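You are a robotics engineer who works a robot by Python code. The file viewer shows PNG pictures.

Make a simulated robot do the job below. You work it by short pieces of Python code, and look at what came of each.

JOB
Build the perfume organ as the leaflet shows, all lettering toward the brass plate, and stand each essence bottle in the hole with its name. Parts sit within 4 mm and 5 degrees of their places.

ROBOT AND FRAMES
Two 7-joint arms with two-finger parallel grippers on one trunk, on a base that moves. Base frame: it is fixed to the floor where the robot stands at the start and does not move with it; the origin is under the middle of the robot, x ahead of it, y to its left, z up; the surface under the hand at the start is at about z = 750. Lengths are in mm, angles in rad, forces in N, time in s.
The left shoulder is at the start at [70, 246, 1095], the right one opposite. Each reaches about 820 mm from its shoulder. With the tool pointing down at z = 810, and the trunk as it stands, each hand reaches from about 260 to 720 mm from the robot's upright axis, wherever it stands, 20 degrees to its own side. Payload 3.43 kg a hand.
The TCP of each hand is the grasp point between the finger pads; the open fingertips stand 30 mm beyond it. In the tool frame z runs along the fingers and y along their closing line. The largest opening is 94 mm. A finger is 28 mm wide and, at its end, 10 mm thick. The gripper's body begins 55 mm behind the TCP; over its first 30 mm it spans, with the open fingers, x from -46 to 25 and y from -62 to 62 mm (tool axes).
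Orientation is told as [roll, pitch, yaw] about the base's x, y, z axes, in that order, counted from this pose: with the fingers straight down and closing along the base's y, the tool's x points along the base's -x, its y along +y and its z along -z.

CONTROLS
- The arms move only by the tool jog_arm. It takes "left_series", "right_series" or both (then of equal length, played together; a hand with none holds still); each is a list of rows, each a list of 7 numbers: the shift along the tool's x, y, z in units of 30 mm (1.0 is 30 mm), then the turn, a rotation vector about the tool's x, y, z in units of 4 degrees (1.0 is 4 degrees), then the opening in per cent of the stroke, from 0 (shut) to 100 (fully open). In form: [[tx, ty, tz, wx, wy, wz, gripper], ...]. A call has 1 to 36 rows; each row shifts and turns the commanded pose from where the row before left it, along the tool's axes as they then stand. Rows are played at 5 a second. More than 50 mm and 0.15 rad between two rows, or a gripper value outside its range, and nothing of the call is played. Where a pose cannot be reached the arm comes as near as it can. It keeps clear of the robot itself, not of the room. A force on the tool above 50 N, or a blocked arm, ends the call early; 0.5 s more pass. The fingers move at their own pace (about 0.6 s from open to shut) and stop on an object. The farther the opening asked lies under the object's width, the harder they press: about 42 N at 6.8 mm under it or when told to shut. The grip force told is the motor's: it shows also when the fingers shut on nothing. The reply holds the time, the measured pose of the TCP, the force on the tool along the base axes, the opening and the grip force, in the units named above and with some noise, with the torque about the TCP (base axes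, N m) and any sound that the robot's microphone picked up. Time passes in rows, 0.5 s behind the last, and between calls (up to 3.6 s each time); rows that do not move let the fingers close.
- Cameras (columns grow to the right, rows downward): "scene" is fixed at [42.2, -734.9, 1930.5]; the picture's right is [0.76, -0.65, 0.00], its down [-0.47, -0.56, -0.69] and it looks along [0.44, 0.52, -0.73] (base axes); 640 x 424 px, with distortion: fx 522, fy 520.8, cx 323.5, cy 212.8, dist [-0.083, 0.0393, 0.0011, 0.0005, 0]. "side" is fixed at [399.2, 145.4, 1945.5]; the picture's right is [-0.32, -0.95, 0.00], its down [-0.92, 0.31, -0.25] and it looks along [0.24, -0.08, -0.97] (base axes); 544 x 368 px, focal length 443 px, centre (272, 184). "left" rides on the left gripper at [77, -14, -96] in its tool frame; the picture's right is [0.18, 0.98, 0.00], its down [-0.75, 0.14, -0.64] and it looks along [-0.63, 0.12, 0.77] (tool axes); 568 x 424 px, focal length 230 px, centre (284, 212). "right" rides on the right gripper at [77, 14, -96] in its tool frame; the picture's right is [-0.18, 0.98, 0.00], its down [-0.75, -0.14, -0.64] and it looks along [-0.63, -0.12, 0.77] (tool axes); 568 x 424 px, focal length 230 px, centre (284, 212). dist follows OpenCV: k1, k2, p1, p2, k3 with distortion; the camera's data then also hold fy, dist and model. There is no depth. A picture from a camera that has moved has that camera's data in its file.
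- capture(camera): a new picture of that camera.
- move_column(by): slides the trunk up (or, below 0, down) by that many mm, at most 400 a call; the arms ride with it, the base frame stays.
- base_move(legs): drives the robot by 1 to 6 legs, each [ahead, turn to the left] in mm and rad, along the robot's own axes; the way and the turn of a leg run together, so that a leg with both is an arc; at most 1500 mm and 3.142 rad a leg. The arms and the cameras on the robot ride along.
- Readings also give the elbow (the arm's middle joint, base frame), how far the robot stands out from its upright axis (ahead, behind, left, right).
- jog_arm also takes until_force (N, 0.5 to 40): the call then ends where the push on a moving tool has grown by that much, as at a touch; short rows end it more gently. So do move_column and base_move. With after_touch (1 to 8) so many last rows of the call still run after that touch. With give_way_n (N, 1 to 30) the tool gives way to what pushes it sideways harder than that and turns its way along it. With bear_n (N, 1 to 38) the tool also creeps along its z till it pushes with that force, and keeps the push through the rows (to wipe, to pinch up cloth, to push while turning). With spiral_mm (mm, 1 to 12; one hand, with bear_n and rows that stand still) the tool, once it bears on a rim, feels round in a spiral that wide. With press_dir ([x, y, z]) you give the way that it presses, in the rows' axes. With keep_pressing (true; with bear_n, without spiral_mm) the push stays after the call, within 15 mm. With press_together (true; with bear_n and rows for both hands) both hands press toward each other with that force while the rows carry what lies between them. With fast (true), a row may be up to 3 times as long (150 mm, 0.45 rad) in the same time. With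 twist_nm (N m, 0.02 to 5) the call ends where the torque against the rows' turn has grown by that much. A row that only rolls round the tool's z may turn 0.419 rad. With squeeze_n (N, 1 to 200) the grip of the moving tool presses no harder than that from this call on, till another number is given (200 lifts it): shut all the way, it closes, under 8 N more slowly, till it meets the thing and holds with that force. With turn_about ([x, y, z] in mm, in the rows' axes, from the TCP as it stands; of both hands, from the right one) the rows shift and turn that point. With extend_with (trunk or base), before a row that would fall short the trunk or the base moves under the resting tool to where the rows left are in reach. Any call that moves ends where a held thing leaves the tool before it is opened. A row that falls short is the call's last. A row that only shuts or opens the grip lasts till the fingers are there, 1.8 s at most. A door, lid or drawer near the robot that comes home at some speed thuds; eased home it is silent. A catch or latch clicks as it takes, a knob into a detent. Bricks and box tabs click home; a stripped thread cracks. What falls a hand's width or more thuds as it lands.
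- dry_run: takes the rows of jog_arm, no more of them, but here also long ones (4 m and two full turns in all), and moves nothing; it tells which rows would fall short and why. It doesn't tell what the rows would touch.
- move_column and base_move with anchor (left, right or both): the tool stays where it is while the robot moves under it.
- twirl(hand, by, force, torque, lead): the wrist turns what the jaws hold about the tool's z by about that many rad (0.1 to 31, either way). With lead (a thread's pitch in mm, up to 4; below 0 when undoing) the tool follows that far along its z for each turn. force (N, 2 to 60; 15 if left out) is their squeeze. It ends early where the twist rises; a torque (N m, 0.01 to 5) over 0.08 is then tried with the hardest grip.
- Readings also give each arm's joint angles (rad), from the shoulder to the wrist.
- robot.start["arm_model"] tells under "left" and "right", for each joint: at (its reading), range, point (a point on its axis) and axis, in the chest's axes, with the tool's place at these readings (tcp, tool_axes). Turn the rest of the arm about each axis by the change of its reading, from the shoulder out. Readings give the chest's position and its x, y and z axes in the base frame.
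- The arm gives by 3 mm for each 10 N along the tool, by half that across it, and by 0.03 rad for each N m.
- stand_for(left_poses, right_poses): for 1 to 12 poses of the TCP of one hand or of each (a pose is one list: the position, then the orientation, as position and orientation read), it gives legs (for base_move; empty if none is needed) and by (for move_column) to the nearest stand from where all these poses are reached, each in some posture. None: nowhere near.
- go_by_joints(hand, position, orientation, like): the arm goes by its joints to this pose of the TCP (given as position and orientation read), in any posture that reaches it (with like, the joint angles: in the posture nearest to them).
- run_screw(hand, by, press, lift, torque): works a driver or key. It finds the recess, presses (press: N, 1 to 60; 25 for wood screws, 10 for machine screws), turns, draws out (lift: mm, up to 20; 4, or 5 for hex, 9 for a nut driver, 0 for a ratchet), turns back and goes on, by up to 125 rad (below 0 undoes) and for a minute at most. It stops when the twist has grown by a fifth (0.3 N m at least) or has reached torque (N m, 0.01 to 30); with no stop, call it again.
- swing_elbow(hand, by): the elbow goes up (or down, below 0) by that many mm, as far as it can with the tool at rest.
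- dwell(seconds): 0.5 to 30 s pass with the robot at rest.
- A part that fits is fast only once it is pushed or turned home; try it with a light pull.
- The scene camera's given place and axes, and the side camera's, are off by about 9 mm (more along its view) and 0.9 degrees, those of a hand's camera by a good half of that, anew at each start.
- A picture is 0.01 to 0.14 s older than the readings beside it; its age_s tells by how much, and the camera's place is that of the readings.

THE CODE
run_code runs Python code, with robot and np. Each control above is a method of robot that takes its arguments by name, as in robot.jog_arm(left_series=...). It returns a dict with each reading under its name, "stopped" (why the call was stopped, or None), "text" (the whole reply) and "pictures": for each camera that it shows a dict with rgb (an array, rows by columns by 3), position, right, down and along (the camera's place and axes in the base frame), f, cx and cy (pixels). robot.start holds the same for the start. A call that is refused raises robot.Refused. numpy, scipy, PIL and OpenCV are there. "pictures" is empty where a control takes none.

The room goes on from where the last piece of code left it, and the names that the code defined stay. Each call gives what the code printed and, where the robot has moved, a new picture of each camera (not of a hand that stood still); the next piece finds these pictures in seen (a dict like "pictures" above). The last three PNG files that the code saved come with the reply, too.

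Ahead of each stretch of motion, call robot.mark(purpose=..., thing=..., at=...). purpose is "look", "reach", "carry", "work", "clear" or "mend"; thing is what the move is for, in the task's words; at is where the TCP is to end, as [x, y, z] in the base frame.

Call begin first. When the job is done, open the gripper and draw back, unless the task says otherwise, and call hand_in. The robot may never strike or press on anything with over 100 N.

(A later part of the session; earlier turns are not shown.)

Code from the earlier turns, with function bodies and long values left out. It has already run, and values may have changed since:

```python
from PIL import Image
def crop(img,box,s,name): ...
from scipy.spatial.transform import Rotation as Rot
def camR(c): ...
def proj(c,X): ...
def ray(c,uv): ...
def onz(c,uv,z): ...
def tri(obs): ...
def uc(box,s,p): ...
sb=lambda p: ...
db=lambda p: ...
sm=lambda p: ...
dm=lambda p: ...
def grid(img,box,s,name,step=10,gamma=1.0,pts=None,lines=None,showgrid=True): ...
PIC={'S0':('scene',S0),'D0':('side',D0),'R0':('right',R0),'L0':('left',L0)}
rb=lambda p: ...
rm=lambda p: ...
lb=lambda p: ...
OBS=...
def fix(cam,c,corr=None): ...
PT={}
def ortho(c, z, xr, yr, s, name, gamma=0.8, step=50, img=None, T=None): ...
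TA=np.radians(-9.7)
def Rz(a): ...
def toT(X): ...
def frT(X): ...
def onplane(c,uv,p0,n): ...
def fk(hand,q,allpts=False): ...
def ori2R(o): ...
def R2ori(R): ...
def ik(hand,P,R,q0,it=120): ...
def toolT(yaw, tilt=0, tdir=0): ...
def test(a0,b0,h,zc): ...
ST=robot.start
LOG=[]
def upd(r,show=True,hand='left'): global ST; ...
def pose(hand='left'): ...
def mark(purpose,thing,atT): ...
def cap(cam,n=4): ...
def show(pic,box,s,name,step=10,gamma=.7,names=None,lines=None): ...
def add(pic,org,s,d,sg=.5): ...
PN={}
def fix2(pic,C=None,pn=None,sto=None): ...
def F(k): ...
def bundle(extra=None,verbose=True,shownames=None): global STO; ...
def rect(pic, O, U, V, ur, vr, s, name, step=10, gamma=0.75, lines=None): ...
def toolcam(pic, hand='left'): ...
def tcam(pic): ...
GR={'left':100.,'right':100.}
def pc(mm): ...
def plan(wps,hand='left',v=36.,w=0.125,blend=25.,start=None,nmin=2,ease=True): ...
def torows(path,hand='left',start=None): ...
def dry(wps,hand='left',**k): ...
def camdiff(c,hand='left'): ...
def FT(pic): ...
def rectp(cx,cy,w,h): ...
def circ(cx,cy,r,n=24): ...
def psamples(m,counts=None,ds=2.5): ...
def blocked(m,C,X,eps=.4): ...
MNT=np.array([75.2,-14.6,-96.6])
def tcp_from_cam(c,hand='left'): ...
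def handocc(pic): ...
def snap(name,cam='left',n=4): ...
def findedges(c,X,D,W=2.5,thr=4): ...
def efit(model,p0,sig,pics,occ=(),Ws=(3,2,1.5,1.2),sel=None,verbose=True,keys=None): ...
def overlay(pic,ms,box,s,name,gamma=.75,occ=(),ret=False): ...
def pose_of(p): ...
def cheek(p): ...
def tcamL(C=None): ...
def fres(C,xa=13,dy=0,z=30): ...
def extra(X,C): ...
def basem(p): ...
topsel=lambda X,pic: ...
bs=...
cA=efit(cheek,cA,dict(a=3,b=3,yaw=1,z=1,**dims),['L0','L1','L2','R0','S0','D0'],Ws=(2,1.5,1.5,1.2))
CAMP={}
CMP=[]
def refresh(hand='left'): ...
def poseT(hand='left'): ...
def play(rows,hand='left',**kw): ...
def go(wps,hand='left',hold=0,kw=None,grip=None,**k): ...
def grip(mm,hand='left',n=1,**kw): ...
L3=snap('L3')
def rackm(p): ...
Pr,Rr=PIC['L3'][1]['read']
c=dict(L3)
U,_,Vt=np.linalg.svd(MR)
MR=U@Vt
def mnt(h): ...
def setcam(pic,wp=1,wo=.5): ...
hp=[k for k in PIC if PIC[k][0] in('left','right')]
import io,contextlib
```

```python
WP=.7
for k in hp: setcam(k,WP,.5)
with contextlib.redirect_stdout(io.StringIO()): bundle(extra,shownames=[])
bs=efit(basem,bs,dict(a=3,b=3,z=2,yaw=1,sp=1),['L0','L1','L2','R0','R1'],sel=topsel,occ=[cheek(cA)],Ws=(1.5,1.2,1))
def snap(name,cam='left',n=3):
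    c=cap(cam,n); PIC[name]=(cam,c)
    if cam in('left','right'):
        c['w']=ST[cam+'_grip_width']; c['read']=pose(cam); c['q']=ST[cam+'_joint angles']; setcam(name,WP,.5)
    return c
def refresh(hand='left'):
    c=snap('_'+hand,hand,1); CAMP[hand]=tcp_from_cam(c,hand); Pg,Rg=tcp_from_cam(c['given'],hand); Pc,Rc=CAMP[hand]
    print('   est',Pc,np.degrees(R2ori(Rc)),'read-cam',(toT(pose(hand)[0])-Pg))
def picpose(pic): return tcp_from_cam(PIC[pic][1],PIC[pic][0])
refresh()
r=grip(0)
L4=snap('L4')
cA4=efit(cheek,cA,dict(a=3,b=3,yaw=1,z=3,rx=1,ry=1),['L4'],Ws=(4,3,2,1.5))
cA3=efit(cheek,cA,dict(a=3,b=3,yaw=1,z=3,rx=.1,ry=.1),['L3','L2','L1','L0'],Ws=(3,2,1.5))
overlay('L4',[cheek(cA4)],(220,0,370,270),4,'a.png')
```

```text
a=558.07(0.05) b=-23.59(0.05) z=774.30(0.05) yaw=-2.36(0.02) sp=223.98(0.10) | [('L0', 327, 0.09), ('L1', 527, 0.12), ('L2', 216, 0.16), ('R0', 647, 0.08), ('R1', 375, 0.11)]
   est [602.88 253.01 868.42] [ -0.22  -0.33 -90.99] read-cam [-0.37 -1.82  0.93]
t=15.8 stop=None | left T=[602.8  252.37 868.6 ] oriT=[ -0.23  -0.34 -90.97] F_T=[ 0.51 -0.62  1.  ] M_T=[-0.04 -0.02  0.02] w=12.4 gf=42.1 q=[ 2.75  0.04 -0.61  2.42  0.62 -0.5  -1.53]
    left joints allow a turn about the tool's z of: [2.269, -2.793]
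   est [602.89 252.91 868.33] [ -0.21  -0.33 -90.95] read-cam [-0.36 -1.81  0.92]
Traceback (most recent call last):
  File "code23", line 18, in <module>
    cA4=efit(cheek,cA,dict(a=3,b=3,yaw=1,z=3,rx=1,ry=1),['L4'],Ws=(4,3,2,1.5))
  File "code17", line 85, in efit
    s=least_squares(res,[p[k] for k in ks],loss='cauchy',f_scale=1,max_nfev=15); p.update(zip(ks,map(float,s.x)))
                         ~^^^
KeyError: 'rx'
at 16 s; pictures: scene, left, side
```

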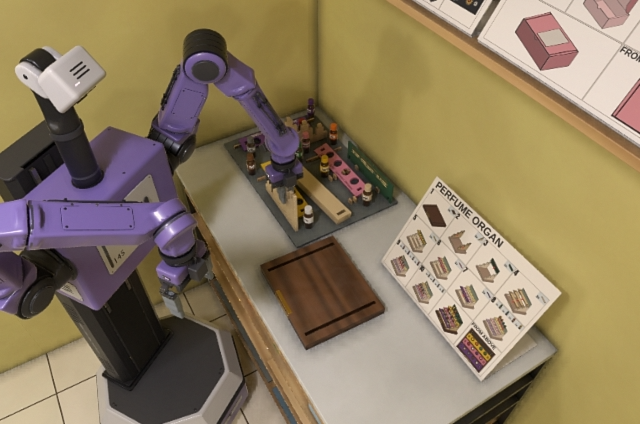

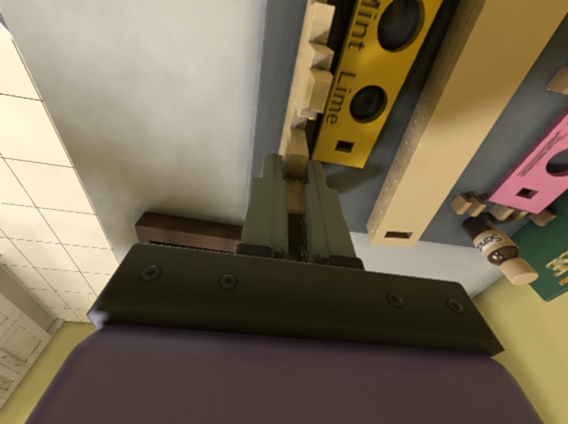

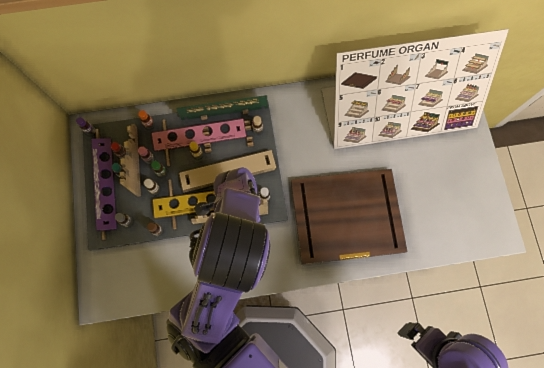

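```python
cA.update(rx=0,ry=0)
cA4=efit(cheek,cA,dict(a=3,b=3,yaw=1,z=3,rx=1,ry=1),['L4'],Ws=(4,3,2,1.5))
cA3=efit(cheek,cA,dict(a=3,b=3,yaw=1,z=3,rx=.1,ry=.1),['L3','L2','L1','L0'],Ws=(3,2,1.5))
overlay('L4',[cheek(cA4)],(220,0,370,270),4,'a.png')
grid(L4['rgb'],(240,130,360,275),8,'b.png',gamma=.55)
r=upd(robot.dwell(seconds=.5))
```

```text
a=603.24(0.07) b=291.49(0.24) yaw=-90.98(0.09) z=761.28(0.33) rx=-0.37(0.06) ry=-0.08(0.19) | [('L4', 191, 0.13)]
a=602.98(0.05) b=291.34(0.10) yaw=-90.93(0.03) z=761.39(0.16) rx=-0.10(0.03) ry=-0.13(0.06) | [('L3', 290, 0.17), ('L2', 427, 0.15), ('L1', 206, 0.13), ('L0', 185, 0.16)]
t=16.3 stop=None | left T=[602.7  252.36 868.6 ] oriT=[ -0.23  -0.34 -90.97] F_T=[0.39 0.07 0.3 ] M_T=[-0.    0.02  0.  ] w=12.4 gf=41.7 q=[ 2.75  0.04 -0.61  2.42  0.62 -0.5  -1.53]
at 16 s; pictures: scene, side, a.png, b.png
```

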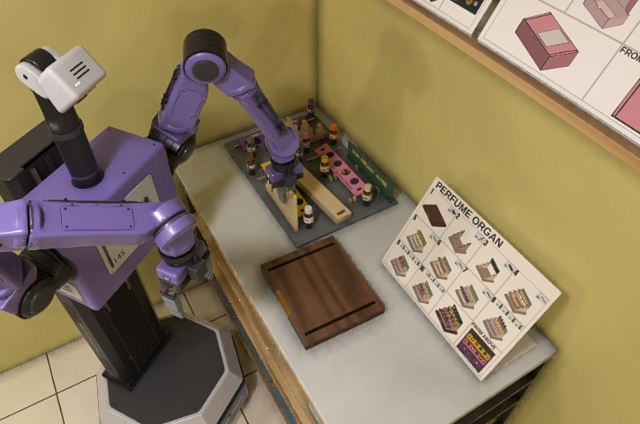

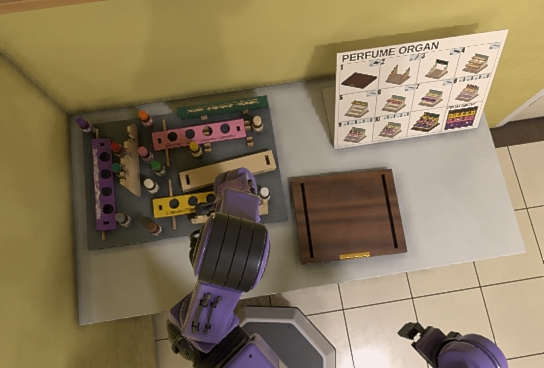

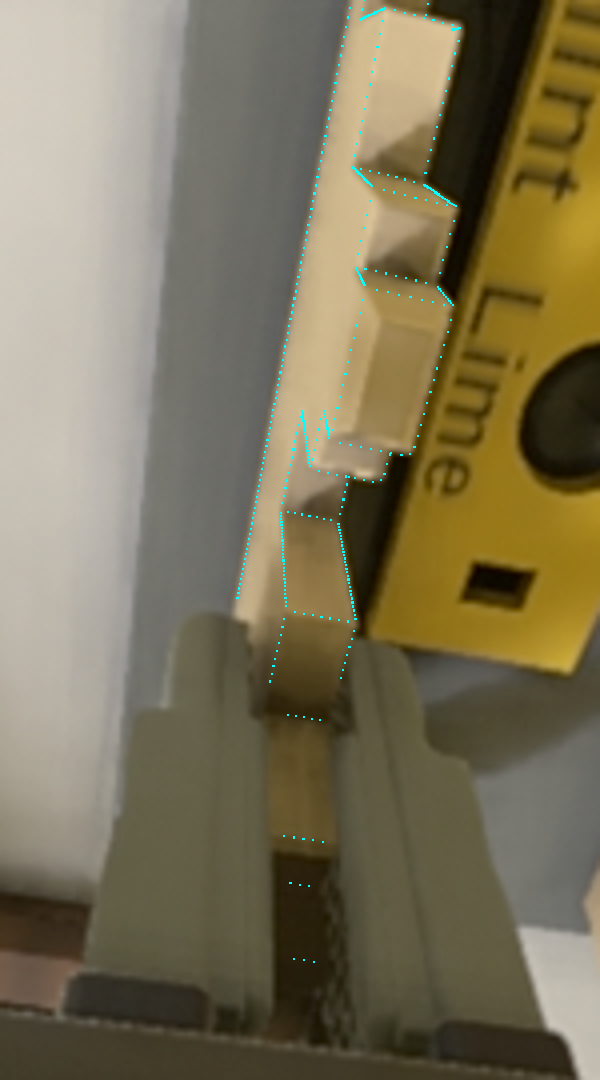

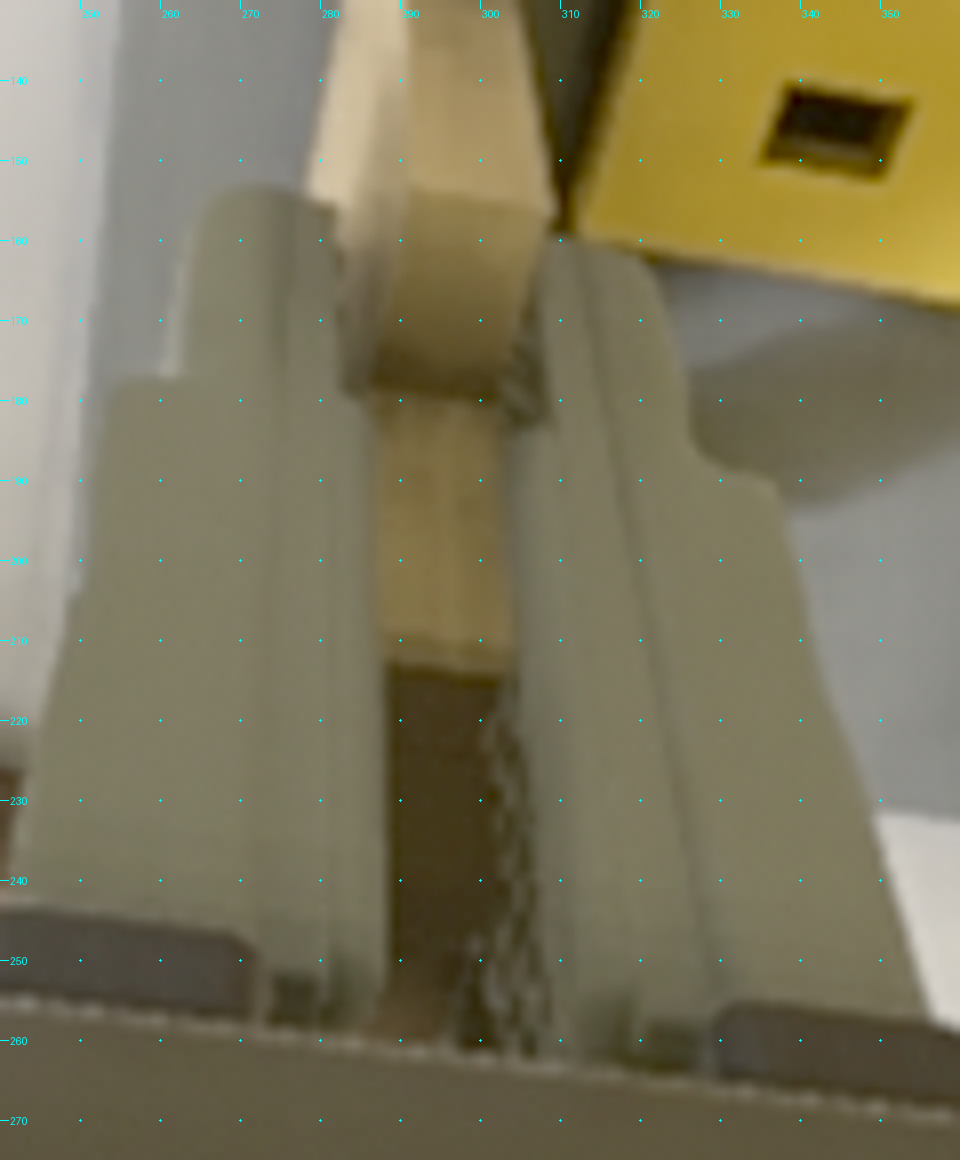

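```python
def inhand(p,pic):
    P,R=picpose(pic); Ro,t=pose_of(p); return R.T@Ro,R.T@(t-P)
def tcp_for(ih,Ro,t):
    R=Ro@ih[0].T; return np.asarray(t,float)-R@ih[1],R
def objnow(ih,p,pic=None):
    P,R=poseT() if pic is None else picpose(pic); Ro=R@ih[0]; t=P+R@ih[1]; e=np.degrees(Rot.from_matrix(Ro).as_euler('xyz'))
    return dict(p,a=t[0],b=t[1],z=t[2],rx=e[0],ry=e[1],yaw=e[2])
def org(u,v,z=None,B=None):
    B=B or bs; return np.r_[(Rz(np.radians(B['yaw']))@[u,v,0])[:2]+[B['a'],B['b']],B['z'] if z is None else z]
cAg=dict(cA4,a=603.15,b=291.4,z=761.3,rx=-.28,ry=-.05); IH=inhand(cAg,'L4'); print(IH)
Ro=Rz(np.radians(bs['yaw']))
Pp,Rp=tcp_for(IH,Ro,org(0,-112+20,774.3+8+22)); print(Pp,np.degrees(R2ori(Rp)))
P0,R0_=poseT()
wp=[(P0+[-2,0,100],R0_),((590,100,975),toolT(-50)),(Pp+[0,15,45],Rp),(Pp,Rp)]
dry(wp)
mark('carry','near side cheek into the right slot',tcp_for(IH,Ro,org(0,-112,770))[0])
r=go(wp,v=32,blend=30,hold=1)
L5=snap('L5'); cn=objnow(IH,cA,'L5'); print({k:round(cn[k],2) for k in('a','b','z','rx','ry','yaw')})
overlay('L5',[cheek(cn),basem(bs)],(170,0,420,270),4.4,'a.png')
```

```text
(array([[-1., -0., -0.],
       [-0.,  1.,  0.],
       [ 0.,  0., -1.]]), array([ 39.11,   0.02, 106.8 ]))
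[ 592.83 -117.22  911.29] [ 0.07 -0.28 -2.32]
dry 19 every row is in reach
t=20.6 stop=None | left T=[ 592.1  -117.72  909.9 ] oriT=[ 0.17 -0.23 -2.5 ] F_T=[ 0.12 -0.08 -1.1 ] M_T=[-0.   -0.03 -0.01] w=12.4 gf=41.7 q=[ 2.3  -0.2  -0.05  1.32  0.51 -1.15  1.24]
    left joints allow a turn about the tool's z of: [5.061, -1.047]
   est [ 592.15 -117.53  909.34] [ 0.1  -0.22 -2.55] read-cam [-0.18 -0.47  1.91]
{'a': np.float64(553.5), 'b': np.float64(-115.59), 'z': np.float64(802.38), 'rx': np.float64(0.04), 'ry': np.float64(0.06), 'yaw': np.float64(-2.59)}
at 21 s; pictures: scene, left, side, a.png
```

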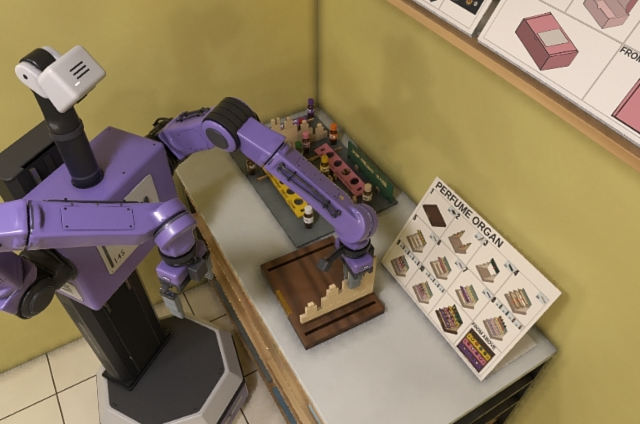

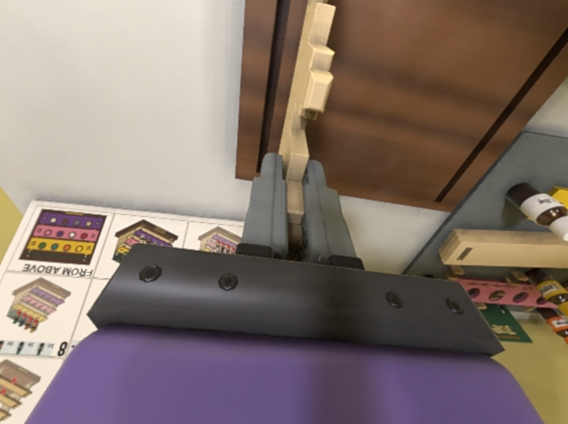

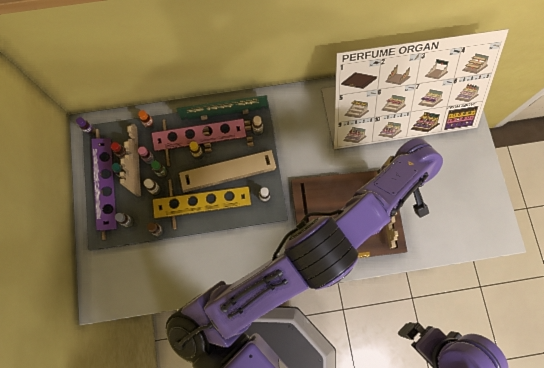

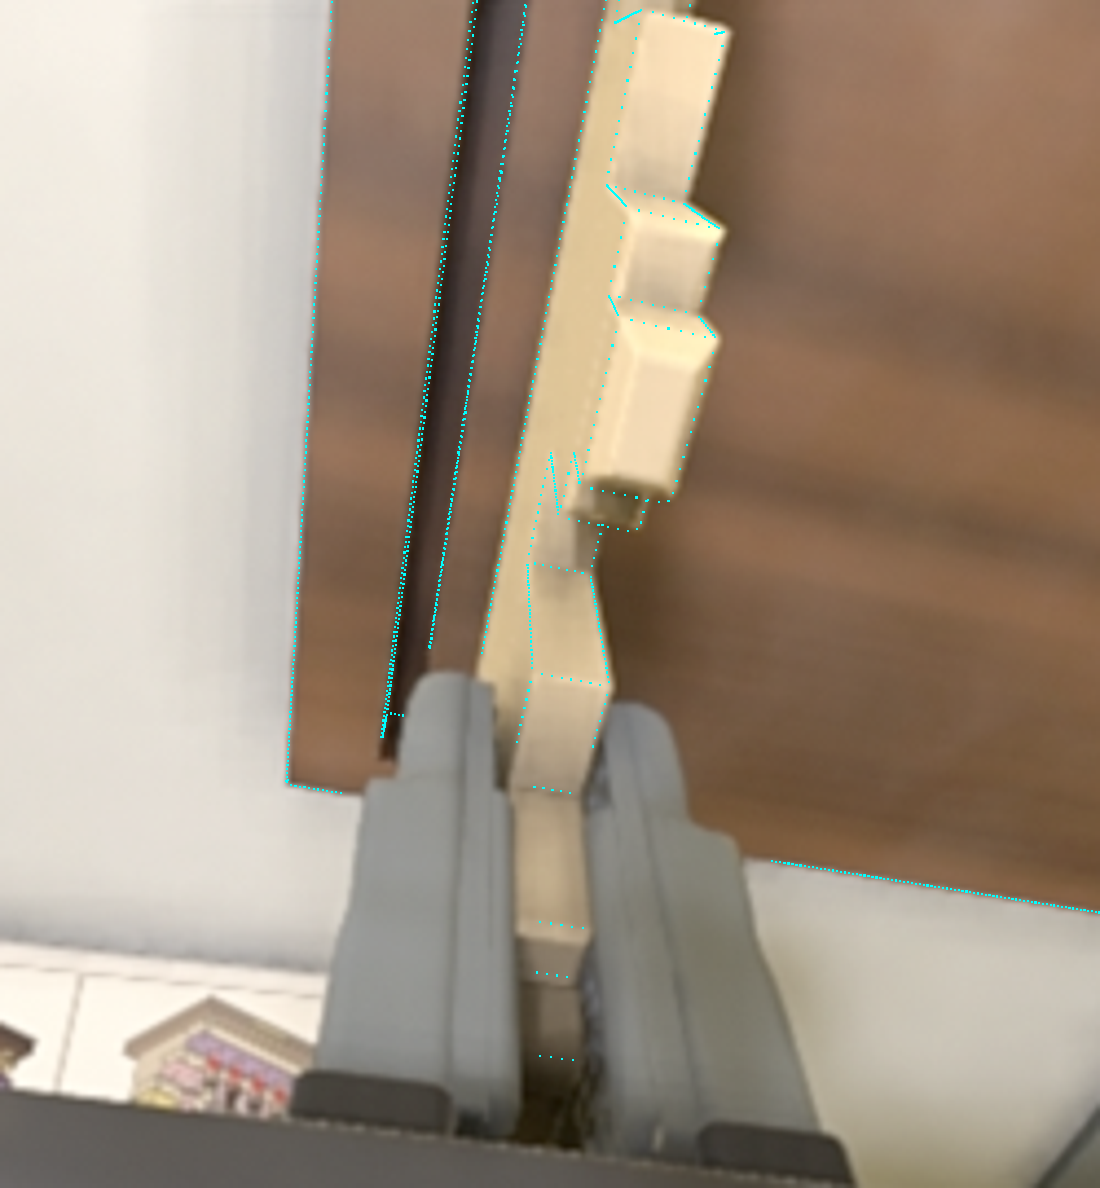

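```python
cn5=efit(cheek,cn,dict(a=2,b=2,yaw=1,z=1,rx=.5,ry=.3),['L5'],Ws=(2,1.5,1.2))
bs5=efit(basem,bs,dict(a=3,b=3,yaw=1,z=1,sw=1),['L5'],sel=topsel,occ=[cheek(cn)],Ws=(2,1.5,1.2))
bs5b=efit(basem,bs,dict(a=3,b=3,yaw=1,z=1,sw=1),['L5'],sel=lambda X,pic:(X[:,2]>-.01)&((X[:,1]<0)|(X[:,0]>110)),occ=[cheek(cn)],Ws=(2,1.5,1.2))
print(org(0,-112,B=bs),org(0,-112,B=bs5),org(0,-112,B=bs5b))
im=Image.fromarray(L5['rgb']).crop((0,195,130,345)).rotate(180).resize((1040,1200),Image.BICUBIC); im.save('a.png')
grid(L5['rgb'],(430,160,568,350),6,'b.png',showgrid=False,gamma=.8)
```

```text
a=553.13(0.24) b=-115.36(0.07) yaw=-2.74(0.09) z=802.21(0.30) rx=0.01(0.05) ry=0.23(0.18) | [('L5', 186, 0.14)]
a=557.95(0.12) b=-23.48(0.05) yaw=-2.36(0.04) z=775.32(0.07) sw=9.01(0.08) | [('L5', 426, 0.08)]
a=556.41(0.49) b=-23.24(0.08) yaw=-2.35(0.05) z=777.65(0.73) sw=9.09(0.12) | [('L5', 226, 0.15)]
[ 553.46 -135.49  774.3 ] [ 553.34 -135.38  775.32] [ 551.82 -135.15  777.65]
at 21 s; pictures: a.png, b.png
```

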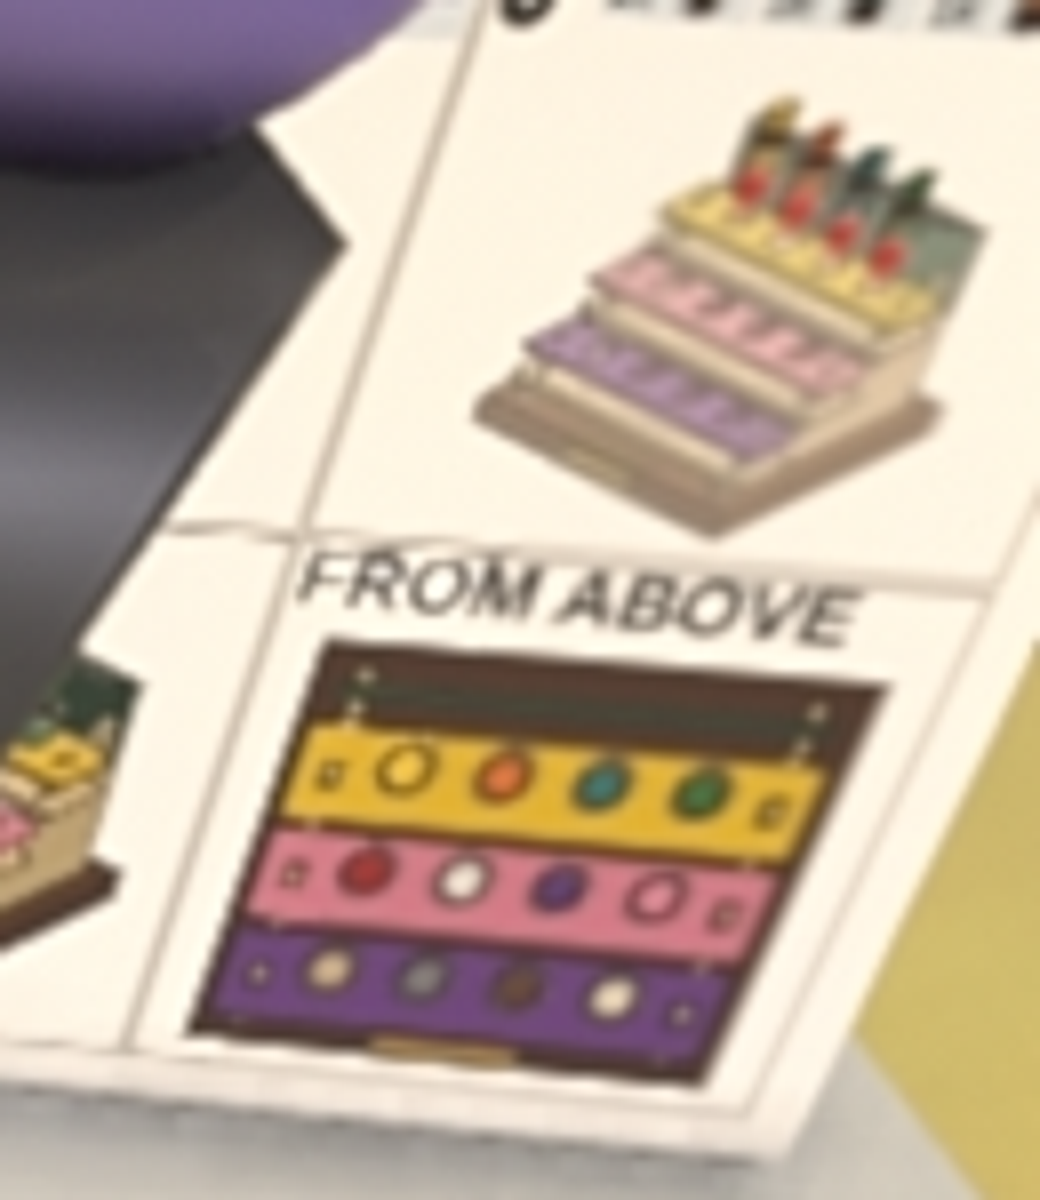

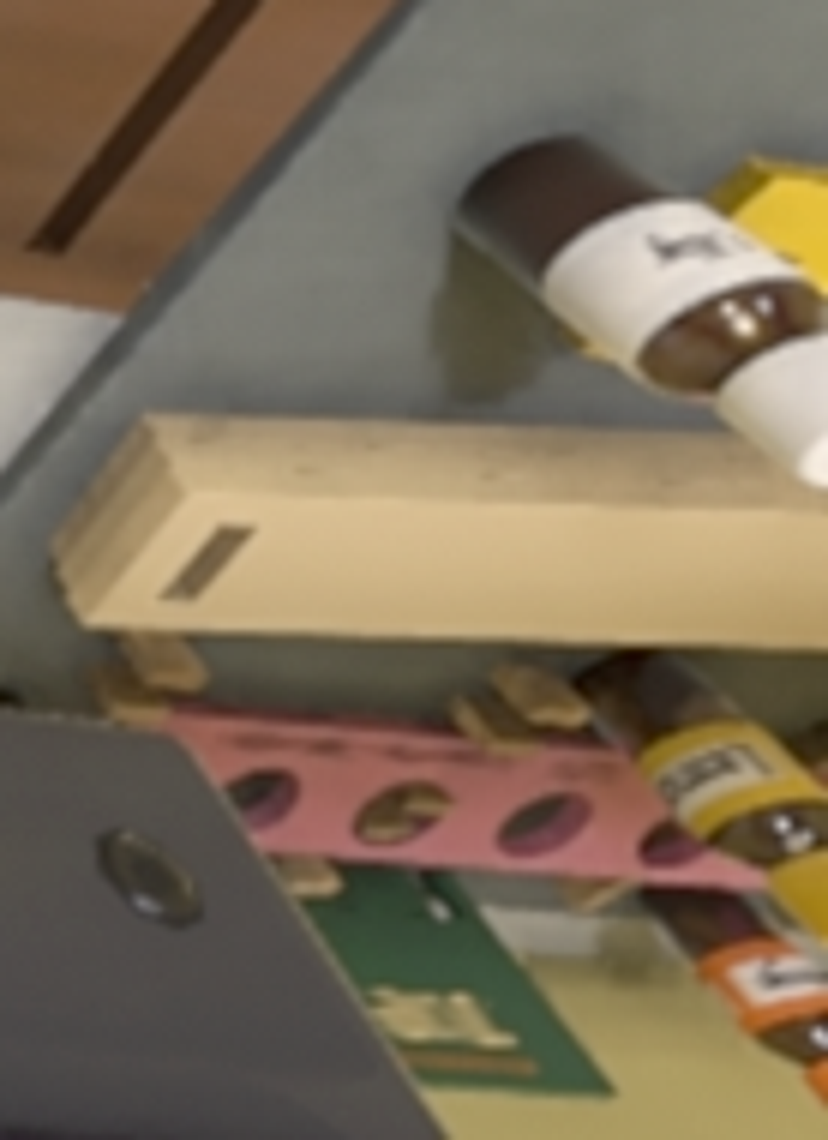

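```python
cn5.update(a=553.4,b=-115.45,yaw=-2.66,rx=0.02,ry=0.1,z=802.3)
IH=inhand(cn5,'L5'); Ro=Rz(np.radians(-2.36))
Pp,Rp=tcp_for(IH,Ro,[553.4,-135.42,774.5+8+5])
r=go([(Pp+[0,0,8],Rp),(Pp,Rp)],v=14,blend=8,hold=1)
cn=objnow(IH,cA); print({k:round(float(cn[k]),2) for k in('a','b','z','rx','ry','yaw')})
err=np.hypot(cn['a']-553.4,cn['b']+135.42); print(err)
if err<1.6:
    r=go([(Pp-[0,0,3],Rp),(Pp-[0,0,26],Rp)],v=5,blend=0,ease=False,kw=dict(until_force=8))
    cn=objnow(IH,cA); print({k:round(float(cn[k]),2) for k in('a','b','z','rx','ry','yaw')})
L6=snap('L6'); overlay('L6',[cheek(cn),basem(bs)],(170,0,420,270),4,'a.png')
```

```text
t=22.0 stop=None | left T=[ 592.21 -136.77  895.4 ] oriT=[ 0.11 -0.29 -2.16] F_T=[ 0.77 -0.37 -1.7 ] M_T=[0.02 0.   0.  ] w=12.4 gf=42.0 q=[ 2.21 -0.21 -0.06  1.21  0.52 -1.18  1.28]
    left joints allow a turn about the tool's z of: [5.061, -1.222]
   est [ 592.15 -136.85  895.21] [ 0.12 -0.26 -2.12] read-cam [0.25 0.17 0.66]
{'a': 553.45, 'b': -135.02, 'z': 788.15, 'rx': 0.04, 'ry': 0.06, 'yaw': -2.23}
0.3999804928219491
t=23.6 stop=None | left T=[ 591.57 -136.58  868.1 ] oriT=[ 0.11 -0.29 -2.16] F_T=[0.3  0.05 0.1 ] M_T=[ 0.01 -0.05  0.01] w=12.4 gf=42.2 q=[ 2.16 -0.21 -0.06  1.2   0.51 -1.13  1.26]
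    left joints allow a turn about the tool's z of: [5.061, -1.396]
   est [ 591.52 -136.63  868.28] [ 0.12 -0.28 -2.14] read-cam [ 0.2   0.13 -0.59]
{'a': 552.85, 'b': -134.8, 'z': 761.21, 'rx': 0.04, 'ry': 0.04, 'yaw': -2.25}
at 24 s; pictures: scene, left, side, a.png
```

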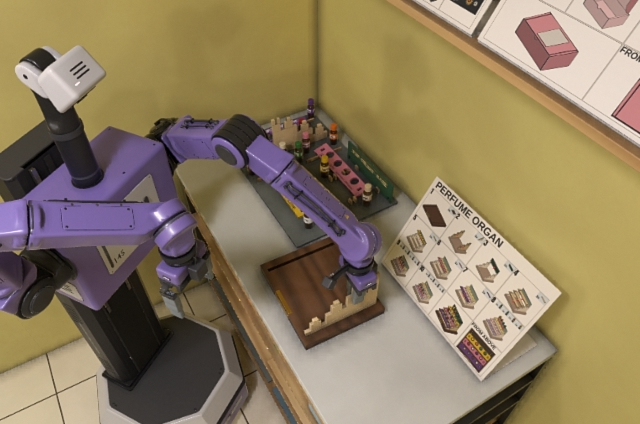

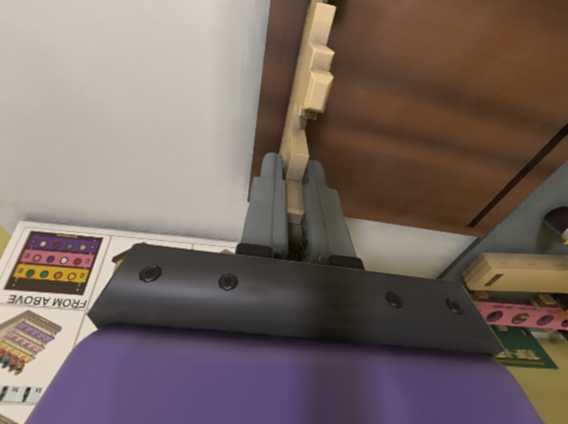

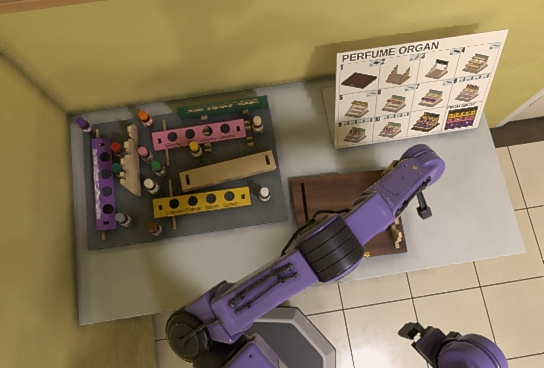

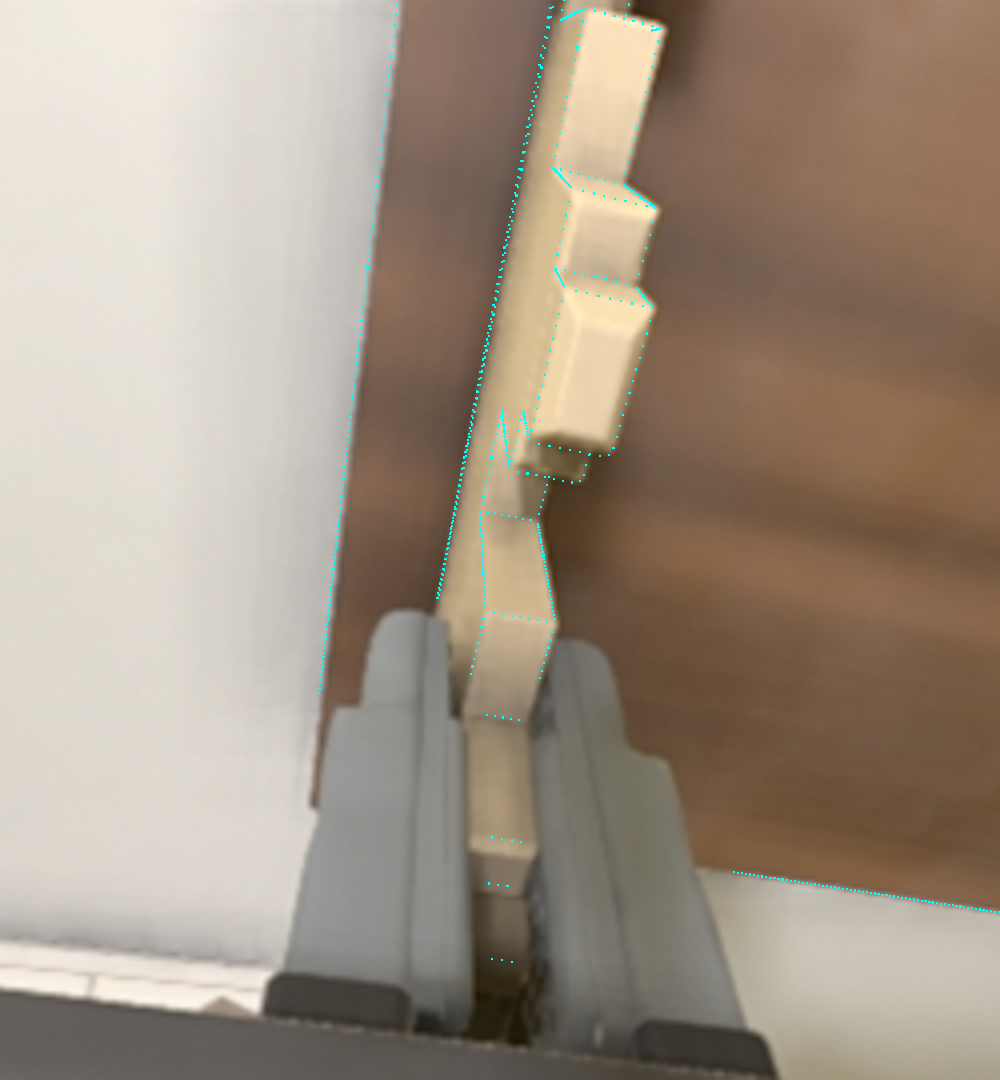

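```python
def down(d,f=6,v=2.5,hand='left'):
    P,R=poseT(hand); return go([(P-[0,0,d],R)],hand,v=v,ease=False,kw=dict(until_force=f))
mark('work','near side cheek, pressed home',poseT()[0]-[0,0,1])
r=down(6,6,2)
cn=objnow(IH,cA); print({k:round(float(cn[k]),2) for k in('a','b','z','rx','ry','yaw')})
```

```text
t=24.8 stop=stopped in row 3 (left hand): the force on the tool changed by as much as was asked; the commanded pose now lies on the row's line, as far along as the tool got | left T=[ 591.52 -136.89  867.9 ] oriT=[ 0.23 -0.4  -2.16] F_T=[ 0.35 -0.85  0.6 ] M_T=[-0.06 -0.04  0.  ] w=12.4 gf=41.9 q=[ 2.15 -0.21 -0.06  1.2   0.51 -1.13  1.27]
    left joints allow a turn about the tool's z of: [5.061, -1.396] / stopped in row 3 (left hand): the force on the tool changed by as much as was asked; the commanded pose now lies on the row's line, as far along as the tool got
   est [ 591.49 -136.91  868.1 ] [ 0.19 -0.38 -2.13] read-cam [ 0.14  0.1  -0.62]
{'a': 553.03, 'b': -134.97, 'z': 760.95, 'rx': 0.11, 'ry': -0.06, 'yaw': -2.24}
at 25 s; pictures: scene, side
```

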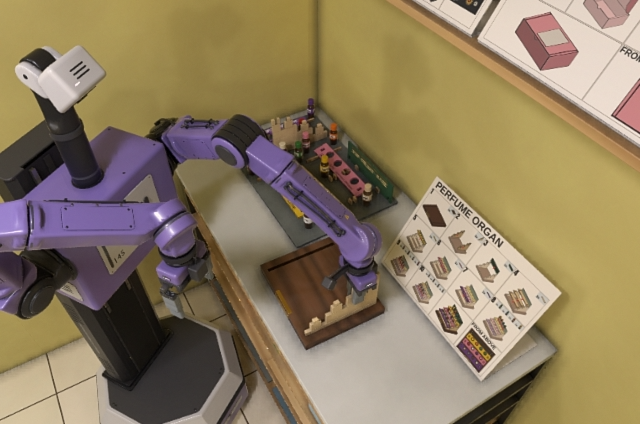

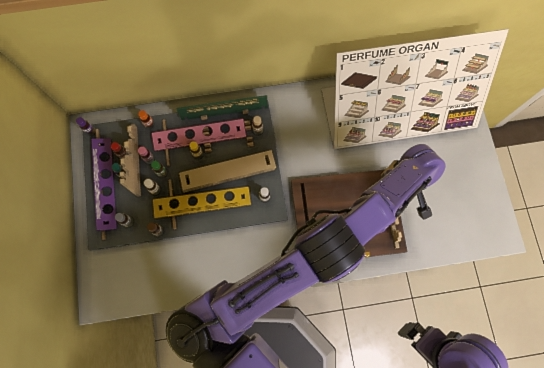

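```python
cR=dict(cn)
cB=dict(cA,a=804.5,b=532.5,z=761.3,yaw=177.6,rx=0,ry=0)
cB=efit(cheek,cB,dict(a=3,b=3,yaw=1),['R0','S0','D0'],Ws=(3,2,1.5))
print('teal',onz(FT('D0'),dm((281,412)),837),'red',onz(FT('D0'),dm((277,305)),837))
P0,R0_=poseT()
mark('clear','near side cheek',P0+[0,0,90])
r=grip(32)
Pg=np.array([cB['a'],cB['b'],0])+Rz(np.radians(cB['yaw']))@[41,0,868]; print(Pg)
wp=[(P0+[0,0,100],R0_),(Pg+[0,-40,105],toolT(cB['yaw']-180)),(Pg+[0,-8,97],None)]
dry(wp)
mark('reach','far side cheek',Pg)
r=go(wp,v=40,blend=40,hold=1)
L7=snap('L7'); overlay('L7',[cheek(cB)],(150,0,450,280),4,'a.png')
```

```text
a=801.45(0.23) b=528.87(0.24) yaw=178.67(0.18) | [('R0', 304, 0.13), ('S0', 610, 0.14), ('D0', 587, 0.07)]
teal [764.93 564.8  837.  ] red [824.61 563.1  837.  ]
t=25.4 stop=None | left T=[ 591.62 -136.88  867.7 ] oriT=[ 0.11 -0.4  -2.16] F_T=[-0.23 -0.44  0.4 ] M_T=[-0.    0.02  0.02] w=31.4 gf=0.1 q=[ 2.15 -0.21 -0.06  1.2   0.51 -1.12  1.26]
    left joints allow a turn about the tool's z of: [5.061, -1.396]
   est [ 591.56 -136.91  867.92] [ 0.11 -0.39 -2.13] read-cam [ 0.25  0.08 -0.72]
[760.47 529.82 868.  ]
dry 24 every row is in reach
t=30.9 stop=None | left T=[763.03 520.4  967.2 ] oriT=[ 0.29  0.11 -1.59] F_T=[-0.82  0.06 -0.5 ] M_T=[ 0.01 -0.01 -0.01] w=31.4 gf=0.1 q=[ 2.71  0.43 -1.4   1.71  0.74 -1.15 -0.4 ]
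    left joints allow a turn about the tool's z of: [2.793, -3.491]
   est [762.59 520.87 966.7 ] [ 0.3   0.11 -1.56] read-cam [ 1.46 -1.6   1.66]
at 31 s; pictures: scene, left, side, a.png
```

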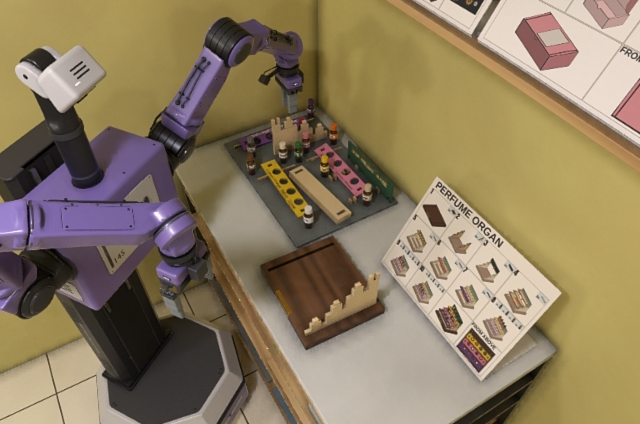

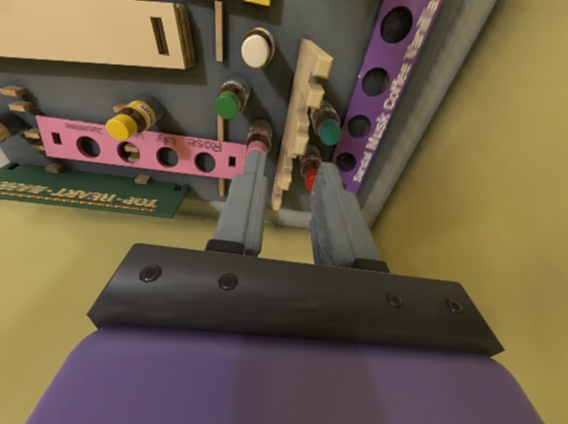

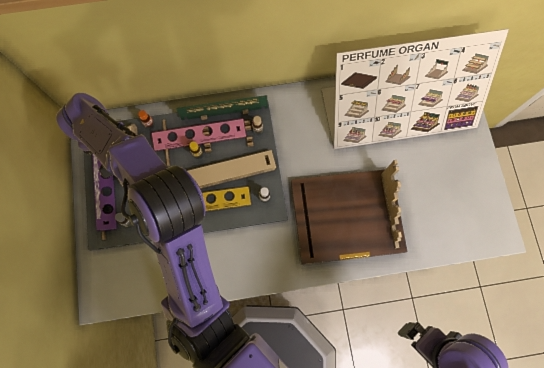

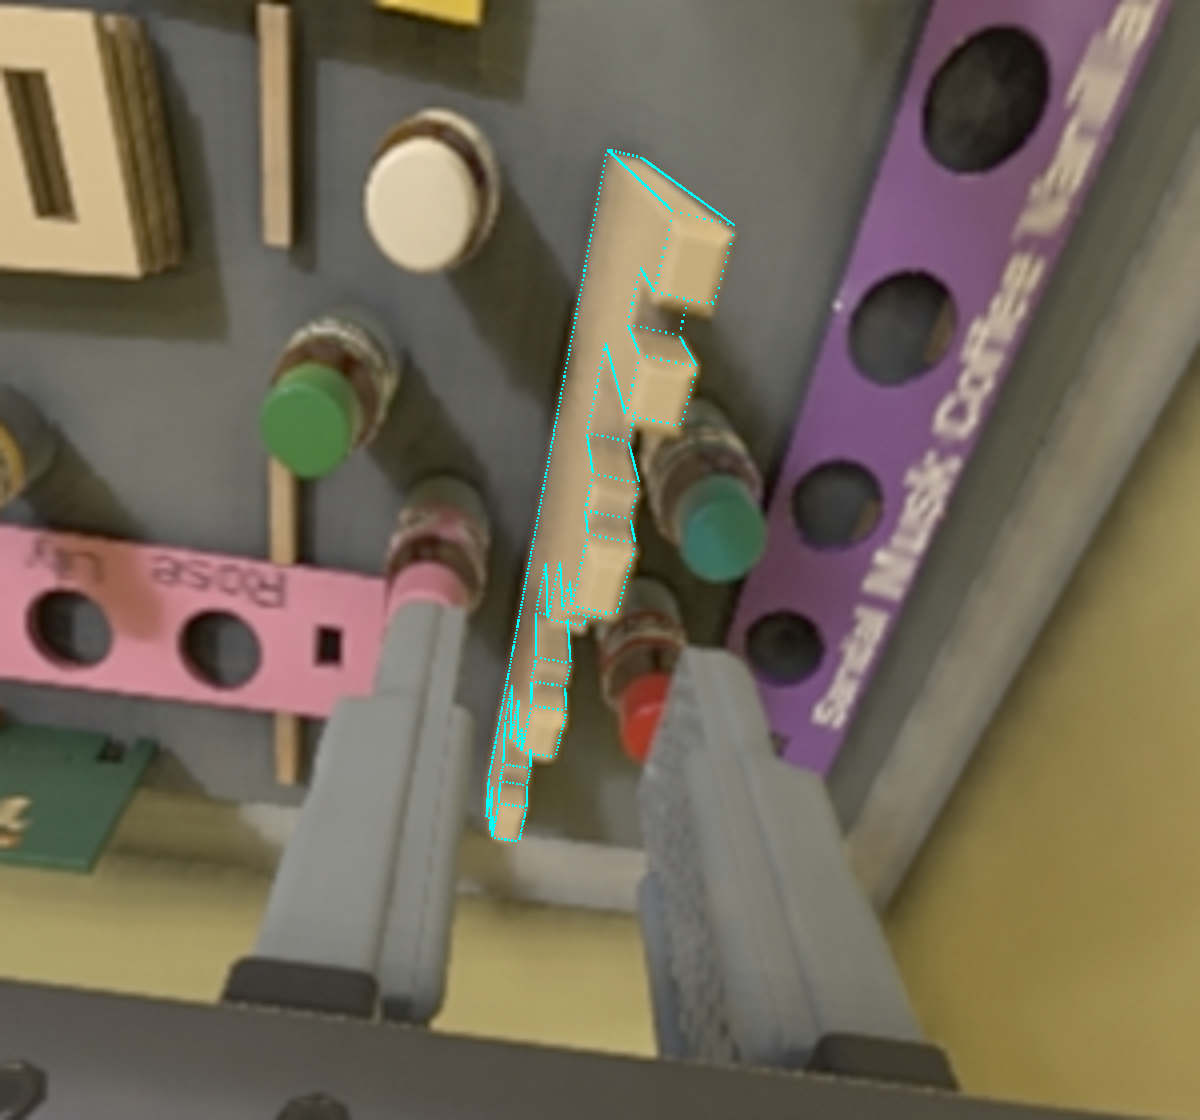

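```python
add('L7',(150,0),4,{'white':(421,207),'green':(306,428),'teal':(722,541),'pk1':(328,647,.4),'sh1':(41,144,.5)})
OBS.append(('D0','teal',dm((281,412)),.8))
OBS+=[('L7','pk2',(56.5,137.5),.7),('L7','yellow',(118,128.5),1)]
add('L5',(170,0),4.4,{'cBR':(287,783,.5)})
OBS+=[('L5','slotL_back',uc((430,160),6,(46,250)),.5),('L5','cBL',uc((430,160),6,(120,313)),.6),('L5','sh2',uc((430,160),6,(208,562)),.5)]
bundle(extra,shownames=['white','green','teal','pk1','pk2','sh1','sh2','yellow','slotL_back','slotL_front','red','pink'])
bs=efit(basem,bs,dict(a=3,b=3,z=2,yaw=1,sp=1),['L0','L1','L2','L5','R0','R1'],sel=topsel,occ=[cheek(cA),cheek(cn5)],Ws=(1.5,1.2,1))
cB=efit(cheek,cB,dict(a=3,b=3,yaw=1,z=1,rx=.3),['L7'],Ws=(2,1.5,1.2))
show('L7',(0,0,290,230),4.2,'a.png',names=list(PT)); show('L7',(330,0,520,240),4.5,'b.png',names=list(PT))
for uv in[(498,0),(470,55),(420,143),(373,228)]: print('wall foot',onz(FT('L7'),uv,750))
```

```text
cost 32.9542228753236 nobs 140 sto [-0.17  0.23  0.06]
scene [-2.82  2.85  1.14] [-0.57 -0.21 -0.05] sd [4.73 4.78 4.24] [0.18 0.18 0.17]
side [-2.2  -1.42 -1.04] [ 0.31 -0.07 -0.13] sd [4.81 5.04 2.44] [0.24 0.22 0.11]
left [-2.71 -0.23  1.44] [-0.12  0.01 -0.27] sd [0.39 0.45 0.73] [0.14 0.1  0.08]
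right [ 0.07 -3.42 -1.85] [ 0.1  -0.14 -0.12] sd [1.52 1.78 1.38] [0.18 0.15 0.13]
green [758.32 463.24 835.71] sd [0.8  0.65 1.65]
pink [803.52 494.62 836.11] sd [2.15 1.91 1.82]
pk1 [849.68 459.12 771.63] sd [1.86 0.98 3.29]
pk2 [850.92 235.12 772.14] sd [0.99 0.84 1.24]
red [825.1  562.89 837.26] sd [ 6.3   5.56 10.42]
sh1 [719.23 391.29 785.27] sd [0.7  1.08 2.48]
sh2 [741.63 168.5  785.71] sd [0.55 0.69 1.05]
slotL_back [664.48  84.37 774.51] sd [0.6  0.68 0.97]
slotL_front [460.67  92.46 774.54] sd [0.63 0.64 0.97]
teal [778.13 573.59 808.93] sd [20.48 10.83 51.61]
white [711.78 486.19 836.13] sd [0.63 0.57 1.65]
yellow [795.92 358.54 836.19] sd [0.94 0.7  1.3 ]
  big S0 cFR [-0.52 -2.  ]
  big L0 matFR [-0.01 -1.63]
  big L1 tan [1.16 0.88]
  big L1 yellow [2.6  0.45]
  big R1 cBR [-1.16  0.93]
a=558.25(0.05) b=-23.52(0.03) z=774.86(0.04) yaw=-2.34(0.02) sp=223.84(0.07) | [('L0', 326, 0.09), ('L1', 453, 0.12), ('L2', 220, 0.16), ('L5', 425, 0.12), ('R0', 494, 0.08), ('R1', 367, 0.22)]
a=802.46(0.10) b=528.85(0.09) yaw=178.55(0.06) z=761.73(0.38) rx=0.11(0.06) | [('L7', 495, 0.14)]
wall foot [639.02 715.17 750.  ]
wall foot [684.8  718.28 750.  ]
wall foot [789.71 718.03 750.  ]
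wall foot [958.42 720.04 750.  ]
at 31 s; pictures: a.png, b.png
```

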